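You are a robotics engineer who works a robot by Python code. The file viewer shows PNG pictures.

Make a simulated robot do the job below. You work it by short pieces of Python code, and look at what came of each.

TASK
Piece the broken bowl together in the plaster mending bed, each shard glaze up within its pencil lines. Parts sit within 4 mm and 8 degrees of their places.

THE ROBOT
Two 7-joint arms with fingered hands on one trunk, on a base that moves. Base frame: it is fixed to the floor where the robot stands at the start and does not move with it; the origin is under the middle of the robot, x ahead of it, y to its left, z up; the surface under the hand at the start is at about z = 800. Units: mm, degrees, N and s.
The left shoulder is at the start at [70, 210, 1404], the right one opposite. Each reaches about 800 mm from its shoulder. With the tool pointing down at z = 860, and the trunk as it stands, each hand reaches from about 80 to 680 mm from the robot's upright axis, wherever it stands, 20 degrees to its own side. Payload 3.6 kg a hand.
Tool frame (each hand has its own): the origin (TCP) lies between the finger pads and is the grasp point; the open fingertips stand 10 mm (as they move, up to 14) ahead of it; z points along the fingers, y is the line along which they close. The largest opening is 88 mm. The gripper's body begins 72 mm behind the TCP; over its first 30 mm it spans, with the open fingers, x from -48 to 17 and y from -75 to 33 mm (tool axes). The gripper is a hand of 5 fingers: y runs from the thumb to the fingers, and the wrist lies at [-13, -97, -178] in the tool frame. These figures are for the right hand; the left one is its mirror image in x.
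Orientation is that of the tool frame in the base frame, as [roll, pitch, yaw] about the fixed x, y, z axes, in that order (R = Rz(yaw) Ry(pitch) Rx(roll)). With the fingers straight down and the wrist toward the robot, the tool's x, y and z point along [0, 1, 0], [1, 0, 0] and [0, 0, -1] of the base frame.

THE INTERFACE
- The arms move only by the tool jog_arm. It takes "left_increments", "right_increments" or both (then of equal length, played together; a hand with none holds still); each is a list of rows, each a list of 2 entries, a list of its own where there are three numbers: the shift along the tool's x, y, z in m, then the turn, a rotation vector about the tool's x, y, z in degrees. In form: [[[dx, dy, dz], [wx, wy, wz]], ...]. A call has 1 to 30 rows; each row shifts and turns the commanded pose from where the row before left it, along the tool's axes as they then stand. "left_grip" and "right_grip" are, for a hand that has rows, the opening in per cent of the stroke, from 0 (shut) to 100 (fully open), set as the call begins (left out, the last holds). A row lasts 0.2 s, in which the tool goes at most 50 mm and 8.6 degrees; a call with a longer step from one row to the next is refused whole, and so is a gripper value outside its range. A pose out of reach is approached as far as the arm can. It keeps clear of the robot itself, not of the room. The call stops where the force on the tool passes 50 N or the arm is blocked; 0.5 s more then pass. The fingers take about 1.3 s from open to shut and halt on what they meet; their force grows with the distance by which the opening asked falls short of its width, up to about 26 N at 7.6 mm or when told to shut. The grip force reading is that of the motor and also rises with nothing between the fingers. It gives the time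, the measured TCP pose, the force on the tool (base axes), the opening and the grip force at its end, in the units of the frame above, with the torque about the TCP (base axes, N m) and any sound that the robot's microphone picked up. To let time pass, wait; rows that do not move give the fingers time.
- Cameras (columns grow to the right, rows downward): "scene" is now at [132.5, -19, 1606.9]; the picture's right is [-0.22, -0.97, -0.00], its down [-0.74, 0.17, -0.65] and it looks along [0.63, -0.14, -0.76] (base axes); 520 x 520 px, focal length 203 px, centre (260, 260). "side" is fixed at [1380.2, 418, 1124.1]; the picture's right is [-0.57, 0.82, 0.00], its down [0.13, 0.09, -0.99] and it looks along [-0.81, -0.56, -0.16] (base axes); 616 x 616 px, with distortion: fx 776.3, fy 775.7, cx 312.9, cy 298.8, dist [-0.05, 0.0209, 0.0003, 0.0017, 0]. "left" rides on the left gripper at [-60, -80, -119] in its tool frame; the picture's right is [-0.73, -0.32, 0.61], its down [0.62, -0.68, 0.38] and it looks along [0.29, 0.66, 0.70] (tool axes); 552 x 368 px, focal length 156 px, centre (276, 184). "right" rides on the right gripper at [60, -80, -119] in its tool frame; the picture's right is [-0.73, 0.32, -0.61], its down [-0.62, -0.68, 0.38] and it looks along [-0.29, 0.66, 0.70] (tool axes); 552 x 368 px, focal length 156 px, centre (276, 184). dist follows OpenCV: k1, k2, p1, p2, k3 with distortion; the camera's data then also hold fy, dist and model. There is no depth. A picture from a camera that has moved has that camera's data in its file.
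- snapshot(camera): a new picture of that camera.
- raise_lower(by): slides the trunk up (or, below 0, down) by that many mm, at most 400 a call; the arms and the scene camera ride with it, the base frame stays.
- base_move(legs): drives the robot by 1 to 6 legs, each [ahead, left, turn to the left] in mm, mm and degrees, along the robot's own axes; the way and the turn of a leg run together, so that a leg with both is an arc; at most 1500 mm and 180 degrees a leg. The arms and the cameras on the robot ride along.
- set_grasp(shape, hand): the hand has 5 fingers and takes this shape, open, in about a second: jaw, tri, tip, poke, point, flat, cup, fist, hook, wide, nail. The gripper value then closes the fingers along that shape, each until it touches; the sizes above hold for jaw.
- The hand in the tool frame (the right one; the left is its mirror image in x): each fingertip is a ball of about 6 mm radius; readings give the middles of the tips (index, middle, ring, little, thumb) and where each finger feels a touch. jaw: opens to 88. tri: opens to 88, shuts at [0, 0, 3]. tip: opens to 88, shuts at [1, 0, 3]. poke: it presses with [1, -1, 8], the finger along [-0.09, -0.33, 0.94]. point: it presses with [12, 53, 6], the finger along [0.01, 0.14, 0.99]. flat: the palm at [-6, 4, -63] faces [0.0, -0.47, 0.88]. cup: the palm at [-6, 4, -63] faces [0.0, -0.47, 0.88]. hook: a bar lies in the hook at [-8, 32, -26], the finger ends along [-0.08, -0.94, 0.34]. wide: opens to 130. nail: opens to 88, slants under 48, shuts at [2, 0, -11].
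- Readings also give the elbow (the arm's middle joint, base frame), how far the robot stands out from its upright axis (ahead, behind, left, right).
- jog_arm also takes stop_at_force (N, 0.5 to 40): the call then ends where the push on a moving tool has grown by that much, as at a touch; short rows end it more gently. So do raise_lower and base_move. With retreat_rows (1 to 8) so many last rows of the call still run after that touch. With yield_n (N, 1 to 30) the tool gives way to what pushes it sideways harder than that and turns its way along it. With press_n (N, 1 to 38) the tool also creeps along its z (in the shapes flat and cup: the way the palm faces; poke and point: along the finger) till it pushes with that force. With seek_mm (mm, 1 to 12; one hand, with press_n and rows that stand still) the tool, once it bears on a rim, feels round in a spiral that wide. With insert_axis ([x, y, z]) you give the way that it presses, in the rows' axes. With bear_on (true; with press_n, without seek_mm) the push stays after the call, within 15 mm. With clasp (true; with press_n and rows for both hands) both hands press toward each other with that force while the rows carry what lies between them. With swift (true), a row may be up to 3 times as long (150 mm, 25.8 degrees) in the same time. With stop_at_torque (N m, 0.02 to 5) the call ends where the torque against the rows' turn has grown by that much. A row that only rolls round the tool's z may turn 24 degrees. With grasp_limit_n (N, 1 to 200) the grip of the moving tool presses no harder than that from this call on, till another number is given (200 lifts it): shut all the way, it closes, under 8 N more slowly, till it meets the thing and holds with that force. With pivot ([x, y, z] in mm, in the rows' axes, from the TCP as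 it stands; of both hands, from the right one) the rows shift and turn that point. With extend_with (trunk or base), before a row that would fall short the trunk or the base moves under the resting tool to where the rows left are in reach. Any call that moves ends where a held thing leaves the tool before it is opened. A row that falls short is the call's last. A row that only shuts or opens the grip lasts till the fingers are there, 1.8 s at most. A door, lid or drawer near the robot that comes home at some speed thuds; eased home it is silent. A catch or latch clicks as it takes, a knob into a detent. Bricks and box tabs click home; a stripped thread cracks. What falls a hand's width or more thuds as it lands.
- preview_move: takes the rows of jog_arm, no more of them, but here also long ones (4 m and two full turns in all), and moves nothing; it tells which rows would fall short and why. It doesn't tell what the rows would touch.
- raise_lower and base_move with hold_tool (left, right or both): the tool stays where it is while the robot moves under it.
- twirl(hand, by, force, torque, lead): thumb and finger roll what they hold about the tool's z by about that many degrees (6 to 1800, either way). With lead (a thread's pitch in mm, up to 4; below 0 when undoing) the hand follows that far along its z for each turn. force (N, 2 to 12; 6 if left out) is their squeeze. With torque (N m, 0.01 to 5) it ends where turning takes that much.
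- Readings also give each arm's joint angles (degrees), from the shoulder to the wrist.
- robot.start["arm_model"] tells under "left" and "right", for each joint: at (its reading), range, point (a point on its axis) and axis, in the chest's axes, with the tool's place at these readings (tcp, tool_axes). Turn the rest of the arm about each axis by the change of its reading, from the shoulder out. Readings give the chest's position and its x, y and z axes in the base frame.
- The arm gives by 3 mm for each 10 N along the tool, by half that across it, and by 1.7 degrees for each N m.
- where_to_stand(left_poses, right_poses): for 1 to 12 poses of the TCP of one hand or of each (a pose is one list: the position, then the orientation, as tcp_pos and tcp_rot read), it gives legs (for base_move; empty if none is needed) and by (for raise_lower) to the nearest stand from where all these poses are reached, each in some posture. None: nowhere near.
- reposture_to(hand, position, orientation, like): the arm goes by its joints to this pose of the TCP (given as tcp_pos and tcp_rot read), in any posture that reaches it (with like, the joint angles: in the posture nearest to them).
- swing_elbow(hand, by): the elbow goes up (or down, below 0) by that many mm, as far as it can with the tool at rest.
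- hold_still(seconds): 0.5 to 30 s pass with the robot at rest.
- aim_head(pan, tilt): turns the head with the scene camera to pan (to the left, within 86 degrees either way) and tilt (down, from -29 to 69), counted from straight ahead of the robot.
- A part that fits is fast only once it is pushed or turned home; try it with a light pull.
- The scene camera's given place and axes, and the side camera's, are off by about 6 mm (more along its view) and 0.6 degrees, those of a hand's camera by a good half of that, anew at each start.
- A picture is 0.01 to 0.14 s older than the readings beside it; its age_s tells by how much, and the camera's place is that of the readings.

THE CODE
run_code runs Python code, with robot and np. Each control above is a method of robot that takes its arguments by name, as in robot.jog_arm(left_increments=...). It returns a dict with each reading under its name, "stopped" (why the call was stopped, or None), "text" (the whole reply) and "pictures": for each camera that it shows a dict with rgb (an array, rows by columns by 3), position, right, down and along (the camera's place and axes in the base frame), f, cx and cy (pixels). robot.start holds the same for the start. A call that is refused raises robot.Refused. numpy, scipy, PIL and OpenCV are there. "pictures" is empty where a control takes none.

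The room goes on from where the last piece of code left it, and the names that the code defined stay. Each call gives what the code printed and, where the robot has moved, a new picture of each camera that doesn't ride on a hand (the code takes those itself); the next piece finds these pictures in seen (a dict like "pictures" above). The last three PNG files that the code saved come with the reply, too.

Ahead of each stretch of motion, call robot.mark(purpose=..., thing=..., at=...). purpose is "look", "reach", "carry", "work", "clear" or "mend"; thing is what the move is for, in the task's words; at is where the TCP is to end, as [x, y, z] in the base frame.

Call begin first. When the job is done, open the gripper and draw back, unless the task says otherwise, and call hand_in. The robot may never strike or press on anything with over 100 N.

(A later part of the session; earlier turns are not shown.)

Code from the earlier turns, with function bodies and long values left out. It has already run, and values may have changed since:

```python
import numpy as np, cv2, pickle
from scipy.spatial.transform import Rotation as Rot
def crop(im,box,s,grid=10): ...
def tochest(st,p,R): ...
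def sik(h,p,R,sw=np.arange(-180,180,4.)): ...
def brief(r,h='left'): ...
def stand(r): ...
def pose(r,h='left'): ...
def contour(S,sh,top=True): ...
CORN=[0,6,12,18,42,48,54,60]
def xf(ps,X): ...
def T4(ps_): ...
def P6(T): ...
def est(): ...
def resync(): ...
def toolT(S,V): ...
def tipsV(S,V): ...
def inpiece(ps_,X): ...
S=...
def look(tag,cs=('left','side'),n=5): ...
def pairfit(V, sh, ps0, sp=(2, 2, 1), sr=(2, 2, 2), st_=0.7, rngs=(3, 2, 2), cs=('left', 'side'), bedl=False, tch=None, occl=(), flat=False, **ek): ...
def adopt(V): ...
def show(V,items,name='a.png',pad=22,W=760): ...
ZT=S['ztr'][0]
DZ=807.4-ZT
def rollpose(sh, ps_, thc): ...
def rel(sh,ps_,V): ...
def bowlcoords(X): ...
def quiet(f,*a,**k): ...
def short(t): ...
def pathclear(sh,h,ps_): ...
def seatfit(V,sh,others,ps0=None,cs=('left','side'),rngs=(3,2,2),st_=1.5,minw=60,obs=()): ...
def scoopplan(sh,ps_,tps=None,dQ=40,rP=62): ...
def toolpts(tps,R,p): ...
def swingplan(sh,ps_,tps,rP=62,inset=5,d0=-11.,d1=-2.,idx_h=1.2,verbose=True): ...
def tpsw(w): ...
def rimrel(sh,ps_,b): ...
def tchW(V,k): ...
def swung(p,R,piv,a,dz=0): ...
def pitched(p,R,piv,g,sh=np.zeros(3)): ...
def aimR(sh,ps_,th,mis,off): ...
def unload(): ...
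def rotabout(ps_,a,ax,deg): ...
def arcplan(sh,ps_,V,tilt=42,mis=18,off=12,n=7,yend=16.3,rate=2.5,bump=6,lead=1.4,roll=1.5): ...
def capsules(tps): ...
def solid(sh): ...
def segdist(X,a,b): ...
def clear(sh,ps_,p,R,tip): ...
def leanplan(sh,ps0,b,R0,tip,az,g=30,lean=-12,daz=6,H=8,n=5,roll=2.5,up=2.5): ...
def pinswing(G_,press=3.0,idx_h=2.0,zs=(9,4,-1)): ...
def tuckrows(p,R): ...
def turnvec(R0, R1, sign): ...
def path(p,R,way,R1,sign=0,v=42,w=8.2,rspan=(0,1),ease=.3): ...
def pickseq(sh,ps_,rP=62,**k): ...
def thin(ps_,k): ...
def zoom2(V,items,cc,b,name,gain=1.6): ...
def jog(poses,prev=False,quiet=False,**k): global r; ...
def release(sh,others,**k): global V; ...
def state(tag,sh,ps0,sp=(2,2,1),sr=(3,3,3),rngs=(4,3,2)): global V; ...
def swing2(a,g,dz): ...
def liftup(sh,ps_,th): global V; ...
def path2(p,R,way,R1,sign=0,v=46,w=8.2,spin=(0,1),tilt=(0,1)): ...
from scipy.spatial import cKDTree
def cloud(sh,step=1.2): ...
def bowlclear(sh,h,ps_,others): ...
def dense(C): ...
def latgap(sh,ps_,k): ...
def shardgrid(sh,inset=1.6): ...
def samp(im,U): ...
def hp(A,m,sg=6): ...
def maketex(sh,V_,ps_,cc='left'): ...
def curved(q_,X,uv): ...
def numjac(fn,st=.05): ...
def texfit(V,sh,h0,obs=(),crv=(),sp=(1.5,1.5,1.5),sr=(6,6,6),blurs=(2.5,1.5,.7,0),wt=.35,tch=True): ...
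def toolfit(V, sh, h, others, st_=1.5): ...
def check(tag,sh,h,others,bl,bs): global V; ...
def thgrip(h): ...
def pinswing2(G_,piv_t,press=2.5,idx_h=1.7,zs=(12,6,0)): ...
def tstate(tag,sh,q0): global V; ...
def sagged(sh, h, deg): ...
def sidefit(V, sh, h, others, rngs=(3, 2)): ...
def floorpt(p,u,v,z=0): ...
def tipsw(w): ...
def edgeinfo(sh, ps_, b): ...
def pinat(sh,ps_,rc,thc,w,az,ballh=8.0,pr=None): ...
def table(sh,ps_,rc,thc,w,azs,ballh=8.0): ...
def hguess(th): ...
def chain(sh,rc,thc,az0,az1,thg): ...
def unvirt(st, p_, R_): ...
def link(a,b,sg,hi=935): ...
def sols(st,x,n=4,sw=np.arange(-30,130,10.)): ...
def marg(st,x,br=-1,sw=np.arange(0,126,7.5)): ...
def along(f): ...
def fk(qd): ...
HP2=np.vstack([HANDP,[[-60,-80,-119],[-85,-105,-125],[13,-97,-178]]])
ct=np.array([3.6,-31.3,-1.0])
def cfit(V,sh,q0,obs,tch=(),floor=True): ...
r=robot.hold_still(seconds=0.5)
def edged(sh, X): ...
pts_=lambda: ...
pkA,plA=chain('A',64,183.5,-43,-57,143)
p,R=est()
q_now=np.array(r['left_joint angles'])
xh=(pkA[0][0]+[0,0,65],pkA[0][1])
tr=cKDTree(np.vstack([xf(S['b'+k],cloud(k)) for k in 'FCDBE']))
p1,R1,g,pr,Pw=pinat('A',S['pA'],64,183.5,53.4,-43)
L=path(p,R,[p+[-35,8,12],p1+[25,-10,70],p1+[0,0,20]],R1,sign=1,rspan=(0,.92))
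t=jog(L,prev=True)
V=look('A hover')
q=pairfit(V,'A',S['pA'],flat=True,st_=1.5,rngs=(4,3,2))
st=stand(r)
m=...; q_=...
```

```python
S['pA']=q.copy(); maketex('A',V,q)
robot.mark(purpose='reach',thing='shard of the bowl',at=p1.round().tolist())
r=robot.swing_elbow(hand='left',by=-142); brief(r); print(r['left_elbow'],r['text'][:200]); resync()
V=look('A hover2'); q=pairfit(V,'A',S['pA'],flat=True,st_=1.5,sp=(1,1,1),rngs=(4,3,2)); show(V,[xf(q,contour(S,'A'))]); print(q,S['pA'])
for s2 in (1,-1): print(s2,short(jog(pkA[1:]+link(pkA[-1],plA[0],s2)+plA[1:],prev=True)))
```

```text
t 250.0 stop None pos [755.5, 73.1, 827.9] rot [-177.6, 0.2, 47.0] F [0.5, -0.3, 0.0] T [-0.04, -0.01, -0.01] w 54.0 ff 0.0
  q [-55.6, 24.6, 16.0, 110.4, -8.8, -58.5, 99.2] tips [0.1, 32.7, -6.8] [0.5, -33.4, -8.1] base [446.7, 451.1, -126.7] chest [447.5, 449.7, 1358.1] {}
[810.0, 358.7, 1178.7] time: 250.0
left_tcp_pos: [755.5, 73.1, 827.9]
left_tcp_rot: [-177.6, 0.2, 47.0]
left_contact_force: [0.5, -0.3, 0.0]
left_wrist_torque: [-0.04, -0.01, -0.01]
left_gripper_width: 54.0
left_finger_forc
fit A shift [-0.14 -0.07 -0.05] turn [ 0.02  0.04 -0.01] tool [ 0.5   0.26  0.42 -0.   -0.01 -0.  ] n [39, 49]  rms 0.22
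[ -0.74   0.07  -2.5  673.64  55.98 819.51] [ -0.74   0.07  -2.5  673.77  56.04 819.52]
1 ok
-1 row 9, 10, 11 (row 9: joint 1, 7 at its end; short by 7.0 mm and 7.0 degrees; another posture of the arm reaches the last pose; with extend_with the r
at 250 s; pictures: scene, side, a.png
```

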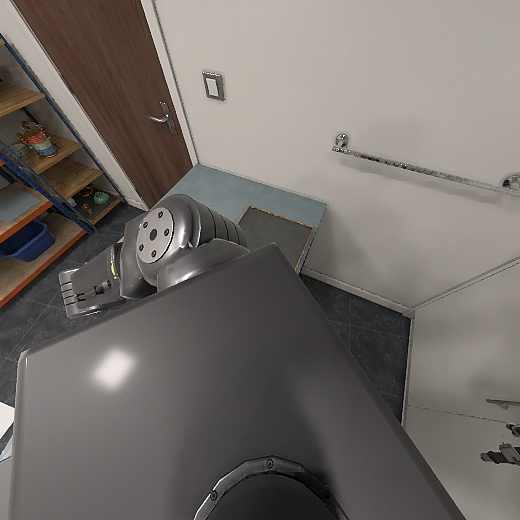

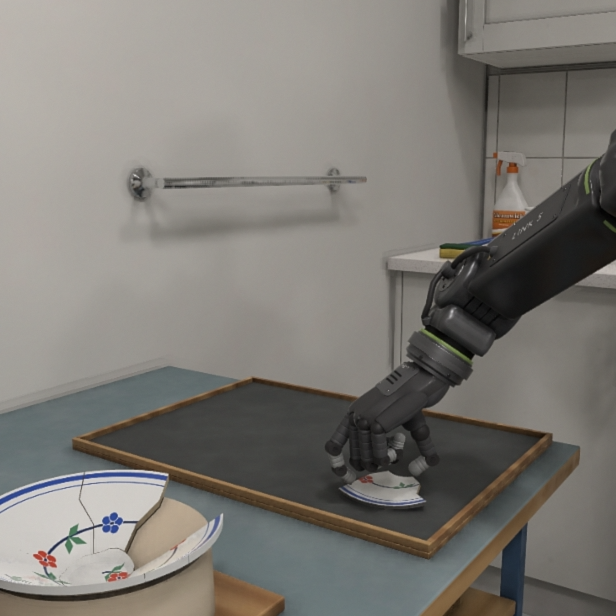

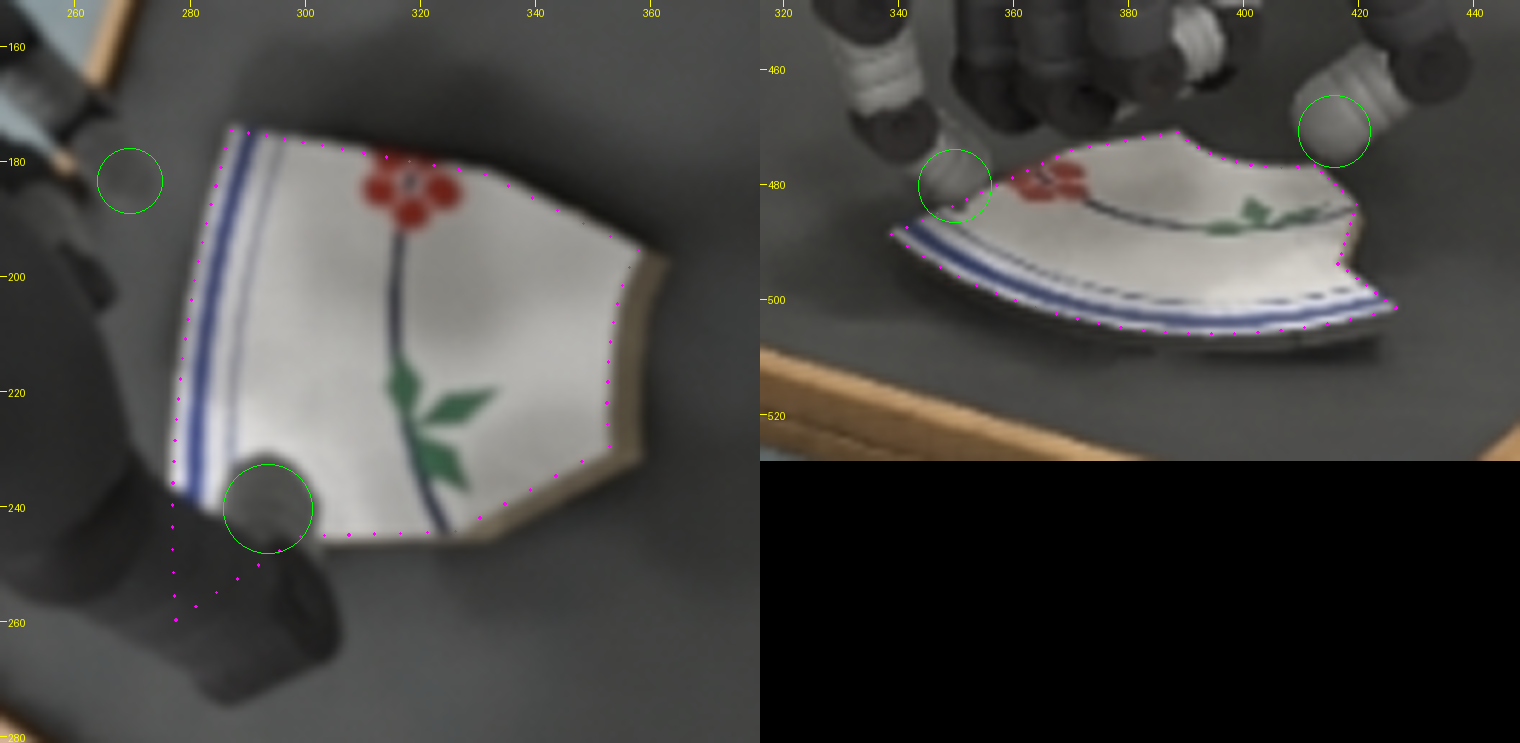

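```python
adopt(V); S['pA']=q.copy(); ps=q.copy(); maketex('A',V,ps)
p1,R1,g,pr,Pw=pinat('A',ps,63,183.3,53.4,-43)
L=[(p1+[0,0,z],R1) for z in (13,6,1)]+[(lambda x:(x[0]+R1@[0,y,0],x[1]))(swung(p1,R1,Pw,a,dz)) for a,dz,y in ((-.5,-2.4,0),(-2.5,-3.2,-.3),(-4,-3.2,-.5))]
t=jog(L,prev=True); assert t.startswith('every'),t
robot.mark(purpose='reach',thing='shard of the bowl',at=L[-1][0].round().tolist())
jog(L,stop_at_force=12)
q=state('A pinned','A',pr,sp=(3,3,1),rngs=(5,3,2))
tip=np.array([0.1,32.5,-7.7]); adopt(V); q0=q.copy(); p,R=est(); piv=p+R@ct
for da in np.arange(0,-15,-1.5):
    p_,R_=swung(p,R,piv,da,0); b=p_+R_@tip; print(da,np.round(edgeinfo('A',q0,b-[0,0,DZ]),1),round(b[2]-ZT-DZ,1),np.round(clear('A',q0,p_,R_,tip),1))
```

```text
t 251.8 stop stopped in row 5 (left hand): the force on the tool changed by as much as was asked; the commanded pose now lies on the row's line, as far along as the tool got pos [752.7, 69.8, 813.6] rot [-177.5, 0.2, 46.6] F [0.4, -0.2, 3.7] T [-0.02, 0.0, -0.01] w 53.3 ff 0.1
  q [-53.0, 24.0, 14.7, 107.0, -10.0, -57.0, 98.9] tips [-0.2, 31.9, -8.4] [0.5, -33.4, -8.1] base [446.7, 451.1, -126.7] chest [447.3, 450.0, 1357.9] {'left_touch': [[-3.4, 31.3, -1.4], None, None, None, [3.2, -31.2, -1.6]]}
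  err [0.82 0.04 7.6 ] [-0.15  0.14  3.6 ] rows 6 meanF None
fit A shift [ 0.17 -1.31 -2.96] turn [13.95  5.39 -0.31] tool [ 0.12  0.06  0.05 -0.   -0.01  0.  ] n [29, 26]  rms 0.73
index: th 141.3 depth -4.4 height 12.4 | thumb: th 186.9 depth 31.7 height 11.3 | low line 154.9 tilt 32.3 tips over tray [13.09 15.7 ]
depth,th,gap,ball [ -4.41 142.06   0.64  13.09] clear [ 2. 20.] mis,off [83. 44.] corners [2. 3. 3. 3. 8. 5. 5. 3.]
0 [[140.56  -1.69   5.24  88.19  48.31]]
4 [[184.05  28.96   5.15  62.16  32.13]]
0.0 [ -5.   15.7 141.2] 12.4 [ 1.5 20. ]
-1.5 [ -3.9  14.5 140.4] 12.4 [ 1.1 19.8]
-3.0 [ -2.7  13.2 139.6] 12.4 [ 0.8 19.5]
-4.5 [ -1.6  12.  138.8] 12.4 [ 0.7 19.2]
-6.0 [ -0.4  10.9 138. ] 12.4 [ 0.5 18.8]
-7.5 [  0.9   9.7 137.2] 12.4 [ 0.3 18.4]
-9.0 [  2.1   8.6 136.4] 12.4 [ 0.2 18. ]
-10.5 [  3.3   7.5 135.6] 12.4 [-0.  17.5]
-12.0 [  4.6   6.5 134.8] 12.4 [-0.2 17.1]
-13.5 [  5.9   5.5 134. ] 12.4 [-0.4 16.7]
at 252 s; pictures: scene, side, a.png
```

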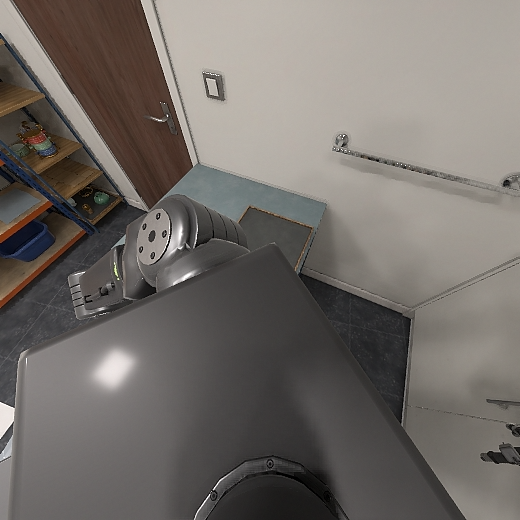

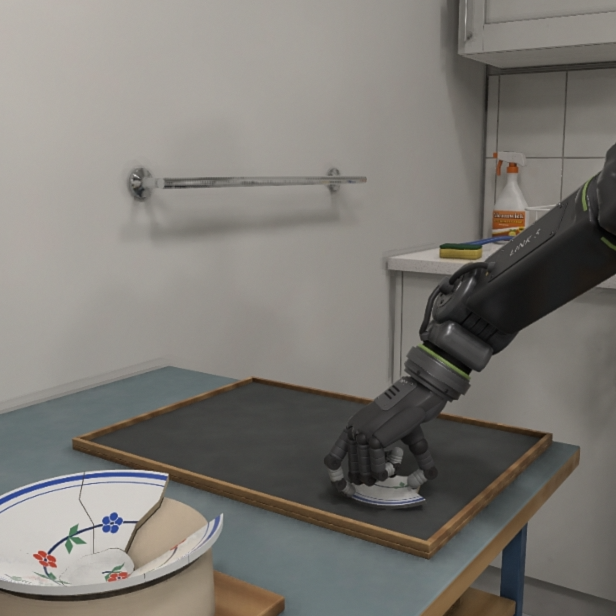

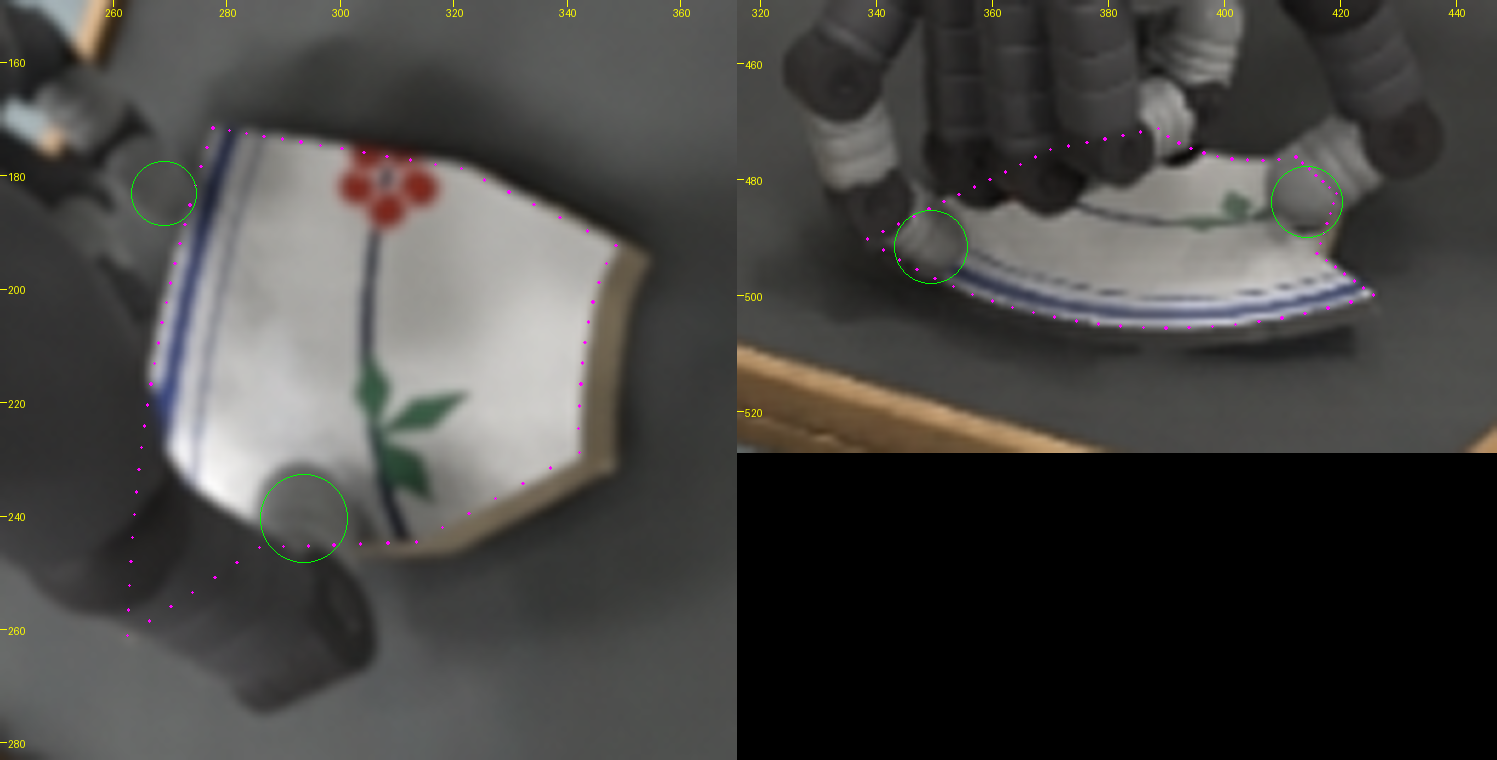

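```python
ps=q0.copy(); resync(); adopt(V); p,R=est()
p1,R1,g,pr,Pw=pinat('A',ps,64,183.5,53.4,-36.5)
rest=rollpose('A',ps,159); print('index depth at rest',rimrel('A',rest,p1+R1@tip), p1-p)
L=[(p+[0,0,3.5],R),((p+p1)/2*[1,1,0]+[0,0,p[2]+3.5],Rot.from_matrix([R,R1]).mean().as_matrix()),(p1*[1,1,0]+[0,0,p[2]+2],R1),(p1+[0,0,1],R1)]+[(lambda x:(x[0]+R1@[0,y,0],x[1]))(swung(p1,R1,Pw,a,dz)) for a,dz,y in ((-.5,-2.2,0),(-4,-3.0,-.3),(-7.5,-3.0,-.5),(-9.5,-3.0,-.5))]
t=jog(L,prev=True); assert t.startswith('every'),t
robot.mark(purpose='mend',thing='shard of the bowl',at=L[-1][0].round().tolist())
jog(L,stop_at_force=14)
q=state('A pinned2','A',pr,sp=(3,3,1),rngs=(5,3,2))
adopt(V); q0=q.copy(); p,R=est(); piv=p+R@ct
for da in np.arange(0,-17,-1.5):
    p_,R_=swung(p,R,piv,da,0); b=p_+R_@tip; print(da,np.round(edgeinfo('A',q0,b-[0,0,DZ]),1),round(b[2]-ZT-DZ,1),np.round(clear('A',q0,p_,R_,tip),1))
```

```text
index depth at rest [-11.69 146.85   1.05   8.05] [ 4.44  4.38 -4.34]
t 254.0 stop None pos [751.6, 72.1, 809.2] rot [-177.1, 0.2, 44.3] F [-0.4, 1.2, 9.5] T [0.24, 0.18, -0.01] w 52.1 ff 0.1
  q [-53.2, 24.7, 13.9, 105.7, -10.1, -54.5, 98.2] tips [-0.5, 33.4, -6.5] [0.1, -32.8, -8.9] base [446.7, 451.2, -126.7] chest [446.8, 450.2, 1358.7] {'left_touch': [[-0.9, 28.9, -9.7], None, None, None, [3.1, -30.8, -2.6]]}
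  err [-1.45  1.35  3.  ] [0.14 0.42 0.3 ] rows 8 meanF None
fit A shift [ 0.53 -2.47  0.75] turn [ 0.57 -3.47  0.42] tool [-0.13 -2.39  0.36  0.   -0.   -0.01] n [25, 21]  rms 0.71
index: th 142.9 depth -2.5 height -10.2 | thumb: th 184.7 depth 30.8 height 9.8 | low line 186.2 tilt 28.5 tips over tray [ 4.83 10.24]
depth,th,gap,ball [ -4.37 140.96  14.88   4.83] clear [4.8 1.3] mis,off [67. 47.] corners [ 4. 11. 16. 20.  2.  1. -0. -2.]
0 [[143.63   0.26  -5.61  92.23  38.06]]
4 [[183.81  27.86   3.18  64.14  31.02]]
0.0 [ -4.1  13.5 143.2] 6.1 [3.5 1.3]
-1.5 [ -2.9  12.3 142.5] 6.1 [3.3 0.6]
-3.0 [ -1.8  11.1 141.8] 6.1 [ 3.2 -0.1]
-4.5 [ -0.7  10.  141.1] 6.1 [ 3.  -0.8]
-6.0 [  0.6   8.9 140.5] 6.1 [ 2.9 -1.5]
-7.5 [  1.7   7.9 139.8] 6.1 [ 2.8 -2.3]
-9.0 [  2.9   6.8 139.1] 6.1 [ 2.8 -3.1]
-10.5 [  4.1   5.8 138.5] 6.1 [ 2.7 -3.9]
-12.0 [  5.3   4.9 137.8] 6.1 [ 2.7 -4.8]
-13.5 [  6.6   4.  137.2] 6.1 [ 3.  -5.7]
-15.0 [  7.8   3.1 136.5] 6.1 [ 3.3 -6.2]
-16.5 [  9.1   2.2 135.9] 6.1 [ 3.5 -6.3]
at 254 s; pictures: scene, side, a.png
```

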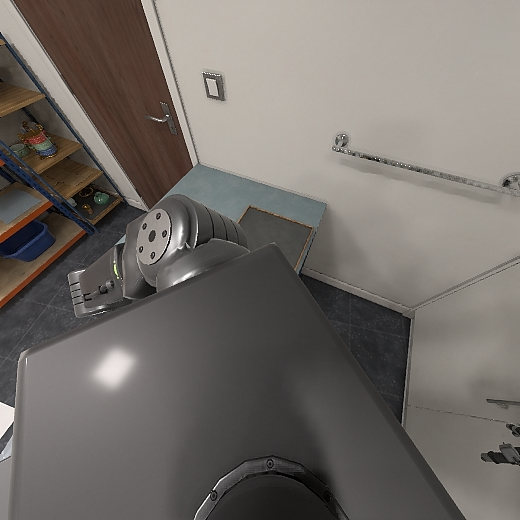

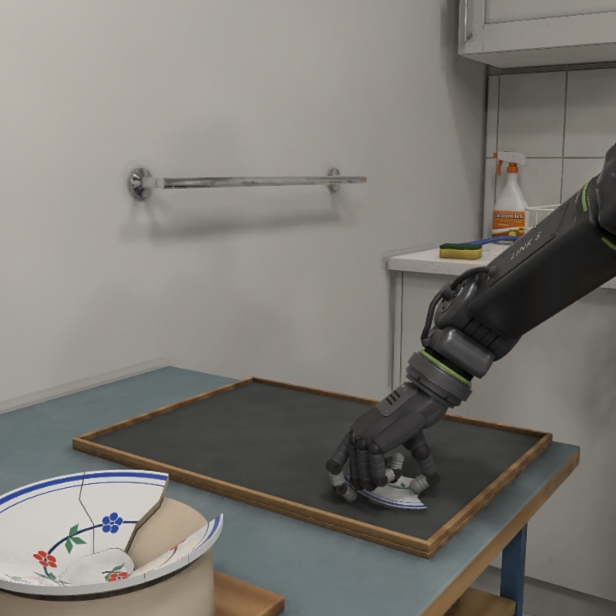

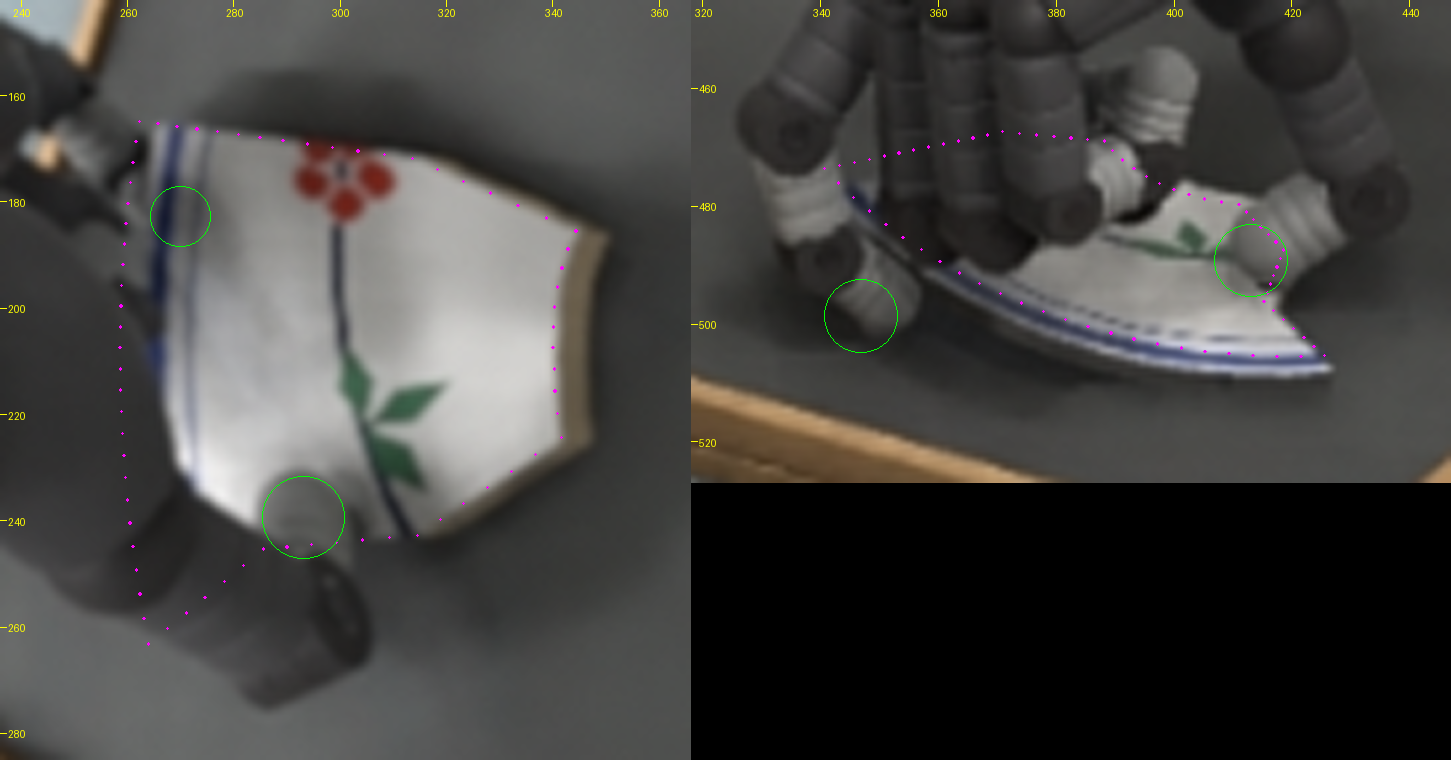

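```python
S[V['id']]=np.zeros(6)
obs=[('left','Rr',(264.3,165.6)),('left','Ri',(344.5,186)),('left','Rib',(350.4,186)),('left','Li',(342,224.6)),('left','Lib',(347.4,224.8)),('side','Lr',(426.7,507.4))]
qa=cfit(V,'A',pr,obs,(),floor=True)
q=pairfit(V,'A',qa,sp=(1,1,1),sr=(1.5,1.5,1.5),rngs=(1.5,1.5),flat=True,cs=('left',)); rel('A',q,V)
print(rimrel('A',q,tipsV(S,V)[0]),(xf(q,contour(S,'A',False))[:,2]-ZT)[CORN].round(1))
for k in (0,4): print(k,bowlcoords(inpiece(q,tchW(V,k)-[0,0,DZ])))
show(V,[xf(q,contour(S,'A'))],pad=15); crop(V['side']['rgb']*1.8,(320,455,440,520),12).save('b.png')
```

```text
res [ 0.2 -0.5  0.2 -0.9  0.3  0.1 -1.1  0.6  0.2 -0.2  0.9  0.2 -0.4]
fit A shift [ 0.09 -0.08 -0.29] turn [0.12 0.67 0.05] tool [-0.05  0.04  0.14 -0.    0.   -0.  ] n [25]  rms 0.21
index: th 142.6 depth -3.9 height -6.3 | thumb: th 185.0 depth 31.0 height 9.9 | low line 180.9 tilt 31.7 tips over tray [ 4.6  10.01]
[ -4.51 141.33  10.82   4.6 ] [ 5.4 10.8 13.5 16.1  0.6  0.1  0.5  0.1]
0 [[143.38  -0.73  -1.94  91.15  41.7 ]]
4 [[183.84  27.67   3.58  64.09  31.46]]
at 254 s; pictures: a.png, b.png
```

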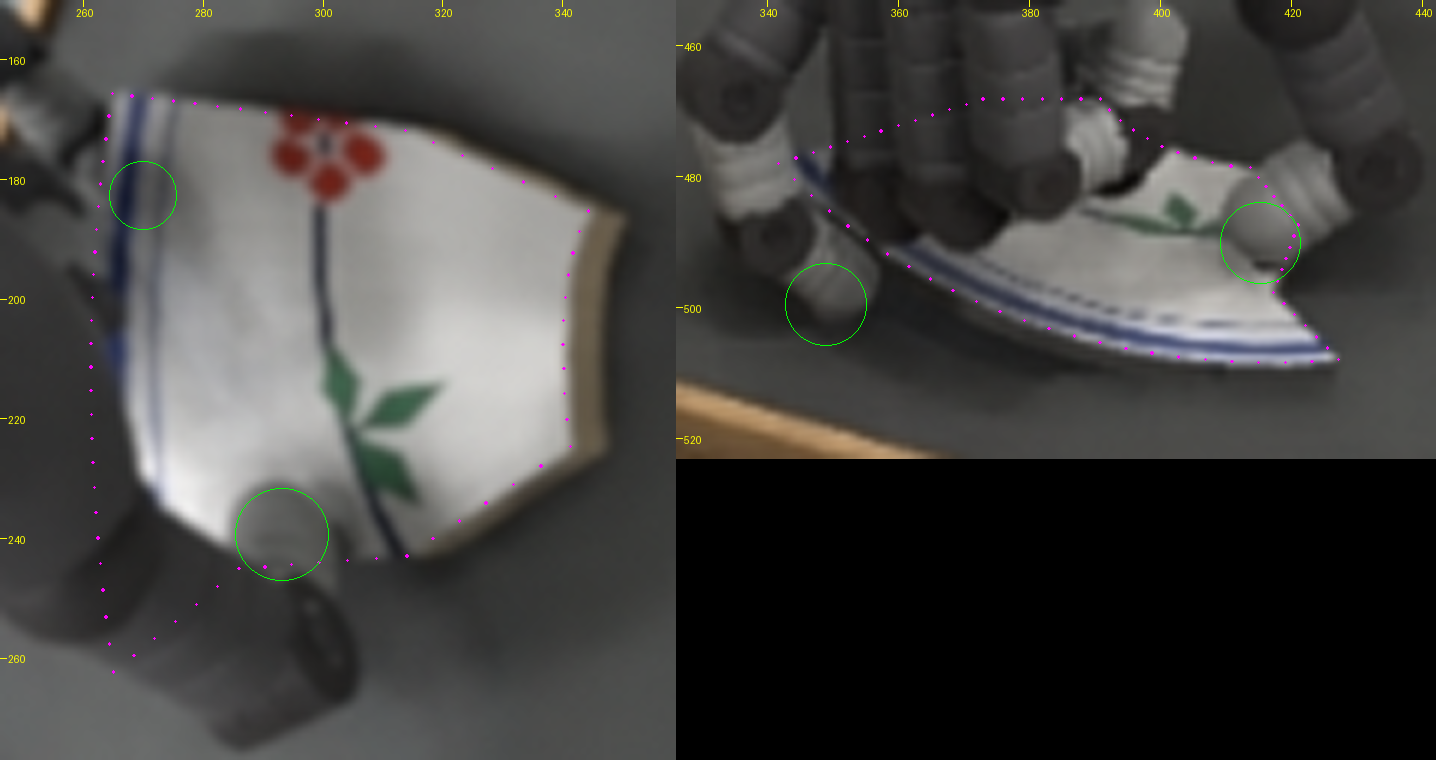

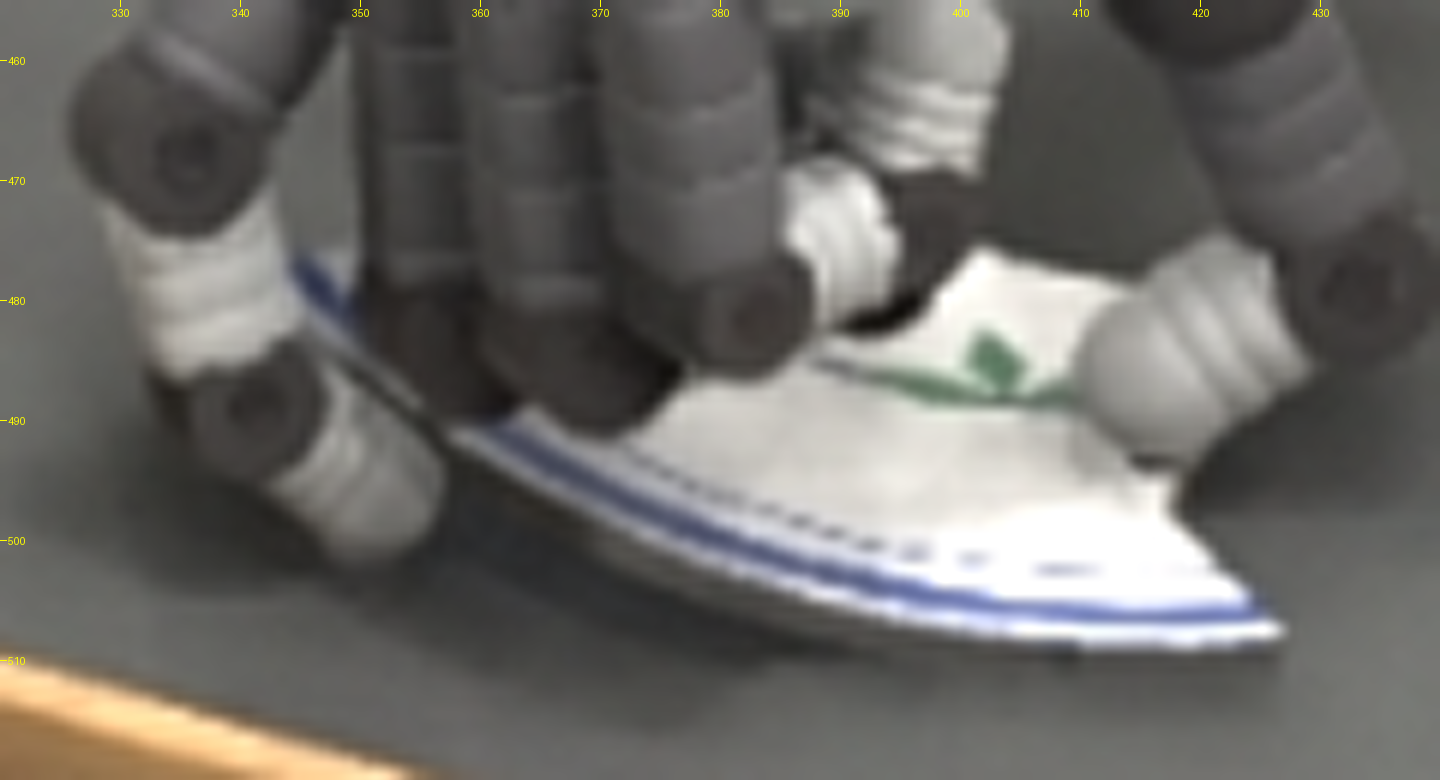

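```python
adopt(V); q0=q.copy(); p,R=est(); piv=p+R@ct
L=[(lambda x:(x[0]+R@[0,y,0],x[1]))(swung(p,R,piv,a,0)) for a,y in ((1,-1.2),(.5,-1.7),(-2,-1.8),(-4.5,-1.8),(-7,-1.8),(-8.7,-1.8))]
t=jog(L,prev=True); assert t.startswith('every'),t
robot.mark(purpose='reach',thing='shard of the bowl',at=L[-1][0].round().tolist())
jog(L,stop_at_force=8)
def lstate(tag,sh,q0,flat=True,rngs=(4,3,2),sp=(2,2,1)):
    global V
    V=look(tag); q=pairfit(V,sh,q0,sp=sp,sr=(3,3,3),rngs=rngs,flat=flat,cs=('left',),st_=.3); rel(sh,q,V); T=toolT(S,V)
    print('rim,edge,th',np.round(edgeinfo(sh,q,tipsV(S,V)[0]-[0,0,DZ]),1),'gap',rimrel(sh,q,tipsV(S,V)[0])[2].round(1),'corners',(xf(q,contour(S,sh,False))[:,2]-ZT)[CORN].round(1))
    for k in (0,1,4):
        if tchW(V,k) is not None: print(k,bowlcoords(inpiece(q,tchW(V,k)-[0,0,DZ])))
    show(V,[xf(q,contour(S,sh))],pad=15); return q
q=lstate('A swung','A',rollpose('A',q0,184)); crop(V['side']['rgb']*1.8,(320,455,440,520),12).save('b.png')
```

```text
t 255.8 stop None pos [747.1, 68.8, 810.4] rot [-177.1, 0.1, 35.8] F [1.7, 0.0, 10.6] T [0.29, 0.17, 0.0] w 53.9 ff 0.0
  q [-55.2, 27.3, 12.7, 105.8, -10.8, -49.3, 95.2] tips [-0.2, 31.2, -8.4] [-0.2, -34.2, -9.0] base [446.7, 451.2, -126.7] chest [447.1, 449.8, 1358.7] {'left_touch': [[0.2, 30.4, -13.9], None, None, None, [2.5, -30.9, -0.9]]}
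  err [-0.32 -0.97  3.29] [0.2  0.22 0.44] rows 6 meanF None
fit A shift [-0.44  0.06 -0.05] turn [ 0.1   0.04 -2.51] tool [ 0.01 -0.    0.01 -0.    0.    0.  ] n [8]  rms 0.32
index: th 140.6 depth 4.3 height -5.2 | thumb: th 188.1 depth 32.7 height 10.9 | low line 183.8 tilt 31.7 tips over tray [ 7.36 11.02]
rim,edge,th [  3.5  10.4 140.6] gap 13.6 corners [ 5.9 11.9 14.9 17.9  0.3  0.   0.3  0. ]
0 [[139.73   3.68   0.12  86.32  41.13]]
4 [[185.27  29.79   2.77  62.71  29.66]]
at 256 s; pictures: scene, side, a.png, b.png
```

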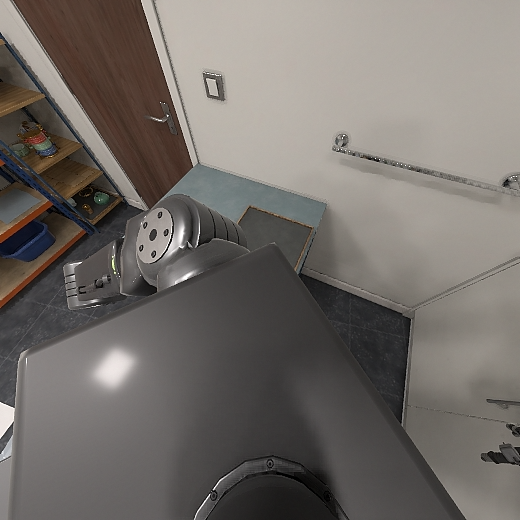

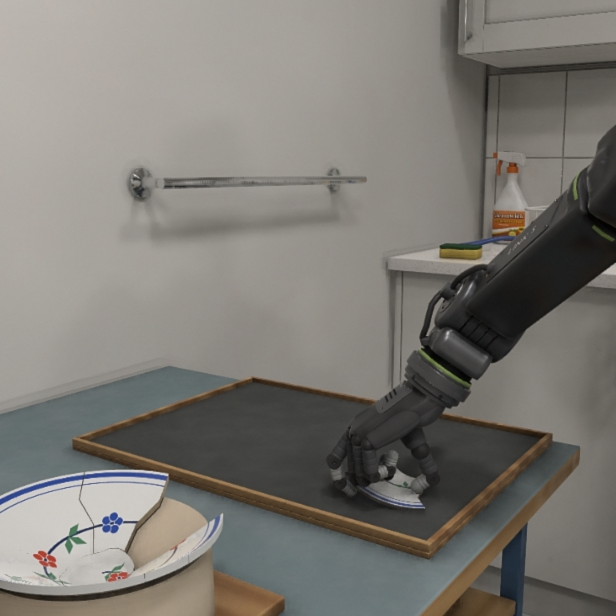

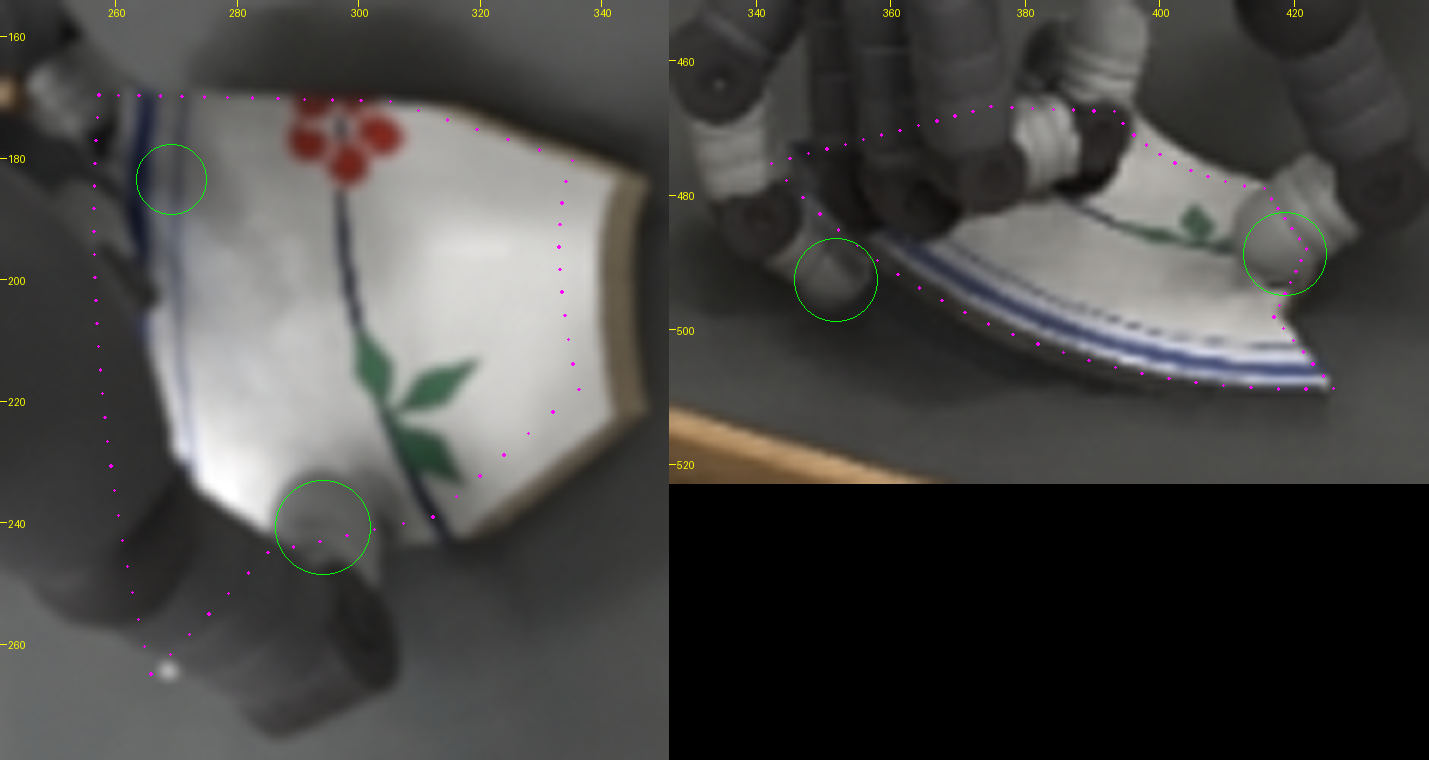

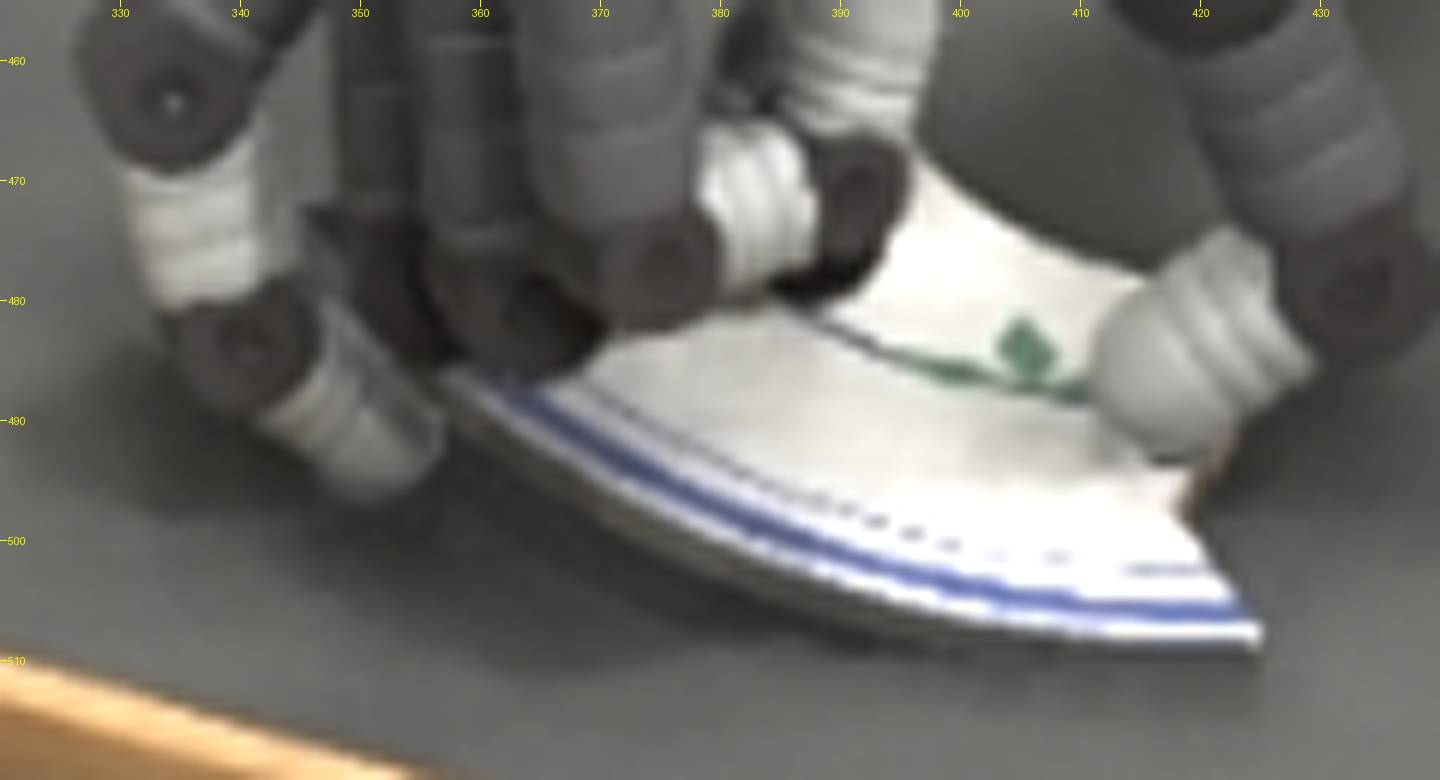

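```python
obs=[('left','Rr',(260.5,169.7)),('left','Ri',(342,182.8)),('left','Rib',(347.5,183.8)),('left','Li',(341.7,222.3)),('left','Lib',(347.2,221.5)),('side','Lr',(425,507.3))]
qa=cfit(V,'A',q,obs,(),floor=True)
q=lstate('A swung b','A',qa,rngs=(1.5,1.5),sp=(1,1,1))
```

```text
res [ 1.2 -2.5 -0.4  0.6 -0.  -0.6 -0.9 -0.4 -0.2  0.   2.8  0.7 -0.3]
fit A shift [ 0.07  0.04 -0.24] turn [0.18 0.54 0.17] tool [-0.01 -0.    0.01 -0.   -0.   -0.  ] n [23]  rms 0.15
index: th 141.1 depth -0.5 height -4.9 | thumb: th 185.5 depth 31.1 height 11.2 | low line 183.0 tilt 31.7 tips over tray [ 7.57 11.26]
rim,edge,th [ -1.1  11.3 141.1] gap 12.7 corners [ 5.8 11.6 14.5 17.4  0.4  0.1  0.4  0. ]
0 [[140.26  -1.07   0.49  90.16  43.95]]
4 [[183.08  27.96   3.    64.14  30.82]]
at 256 s; pictures: a.png
```

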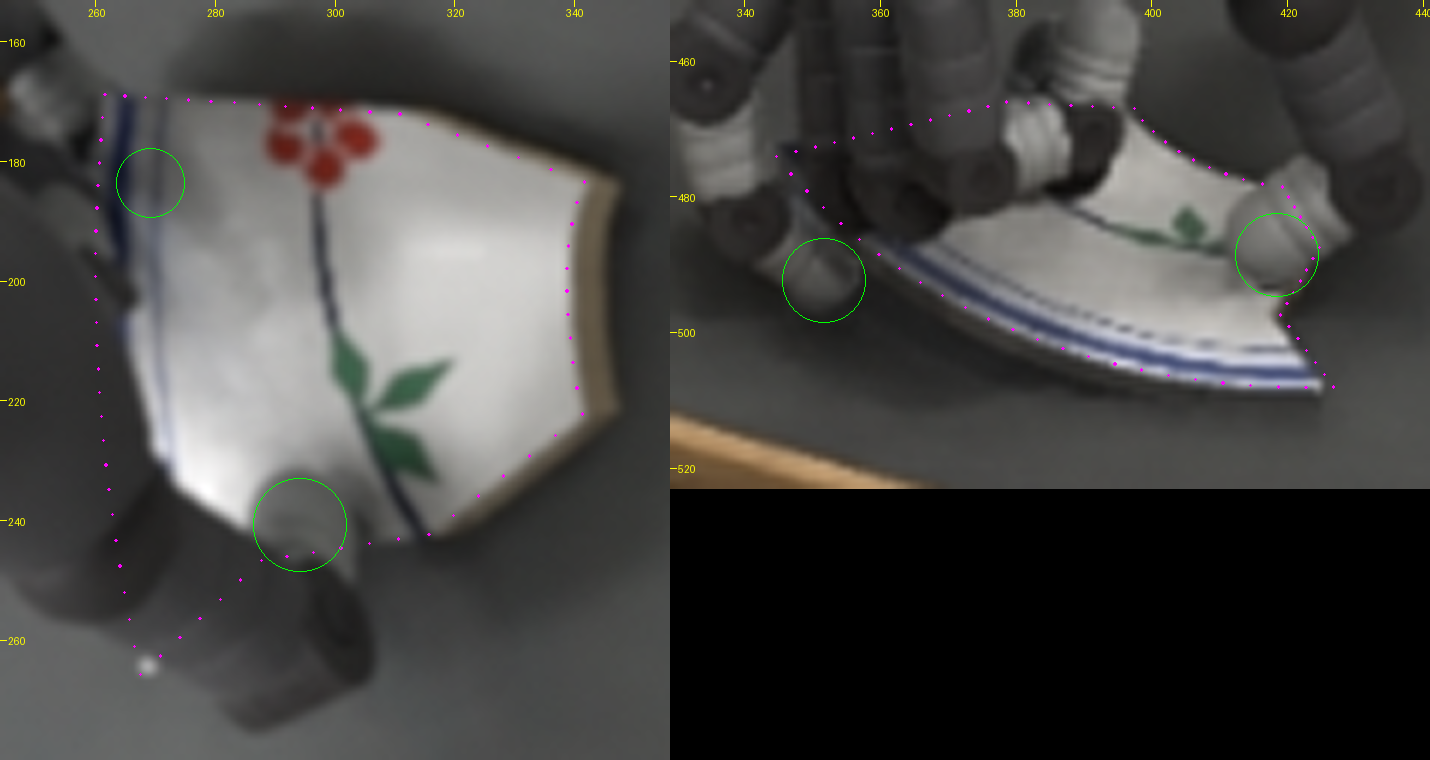

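```python
adopt(V); q0=q.copy(); p,R=est(); piv=p+R@ct
L=[(lambda x:(x[0]+R@[0,y,0],x[1]))(swung(p,R,piv,a,0)) for a,y in ((-1.5,-.3),(-3.2,-.5),(-4.8,-.6),(-6,-.6))]
t=jog(L,prev=True); assert t.startswith('every'),t
robot.mark(purpose='reach',thing='shard of the bowl',at=L[-1][0].round().tolist())
jog(L,stop_at_force=8)
def tex0(V,sh,q0):
    h0=P6(np.linalg.inv(toolT(S,V))@T4(q0)); return quiet(texfit,V,sh,h0,tch=False,sp=(3,3,3),sr=(3,3,3),blurs=(4,2.5,1.5))[0]
V=look('A swung2'); q=lstate('A swung2 b','A',tex0(V,'A',q0),rngs=(3,2,1.5),sp=(2,2,2))
```

```text
t 257.3 stop None pos [745.7, 68.5, 808.3] rot [-176.8, 0.0, 29.6] F [3.4, 0.4, 9.1] T [0.32, 0.17, -0.06] w 53.4 ff 0.0
  q [-56.5, 30.1, 11.0, 105.3, -11.6, -45.5, 94.7] tips [0.2, 32.9, -7.7] [-1.2, -32.8, -8.6] base [446.7, 451.2, -126.7] chest [447.0, 450.2, 1357.7] {'left_touch': [[-1.6, 38.6, -22.0], None, None, None, [1.9, -31.3, -1.4]]}
  err [1.5  0.19 0.22] [0.46 0.18 0.11] rows 4 meanF None
fit A shift [-0.67  3.18 14.77] turn [-3.11 -1.27 -5.16] tool [ 0.01 -0.03  0.02  0.    0.    0.  ] n [9]  rms 1.68
index: th 140.7 depth 15.2 height 7.1 | thumb: th 195.8 depth 36.5 height -3.5 | low line 137.8 tilt 31.7 tips over tray [ 7.18 11.35]
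rim,edge,th [ 15.2  13.2 140.7] gap 0.0 corners [ 0.2  0.6  0.4  0.2 18.4 12.  10.9  5.4]
0 [[135.91  12.25  21.18  67.95  54.54]]
4 [[191.54  34.95  -9.86  64.96  16.21]]
at 257 s; pictures: scene, side, a.png
```

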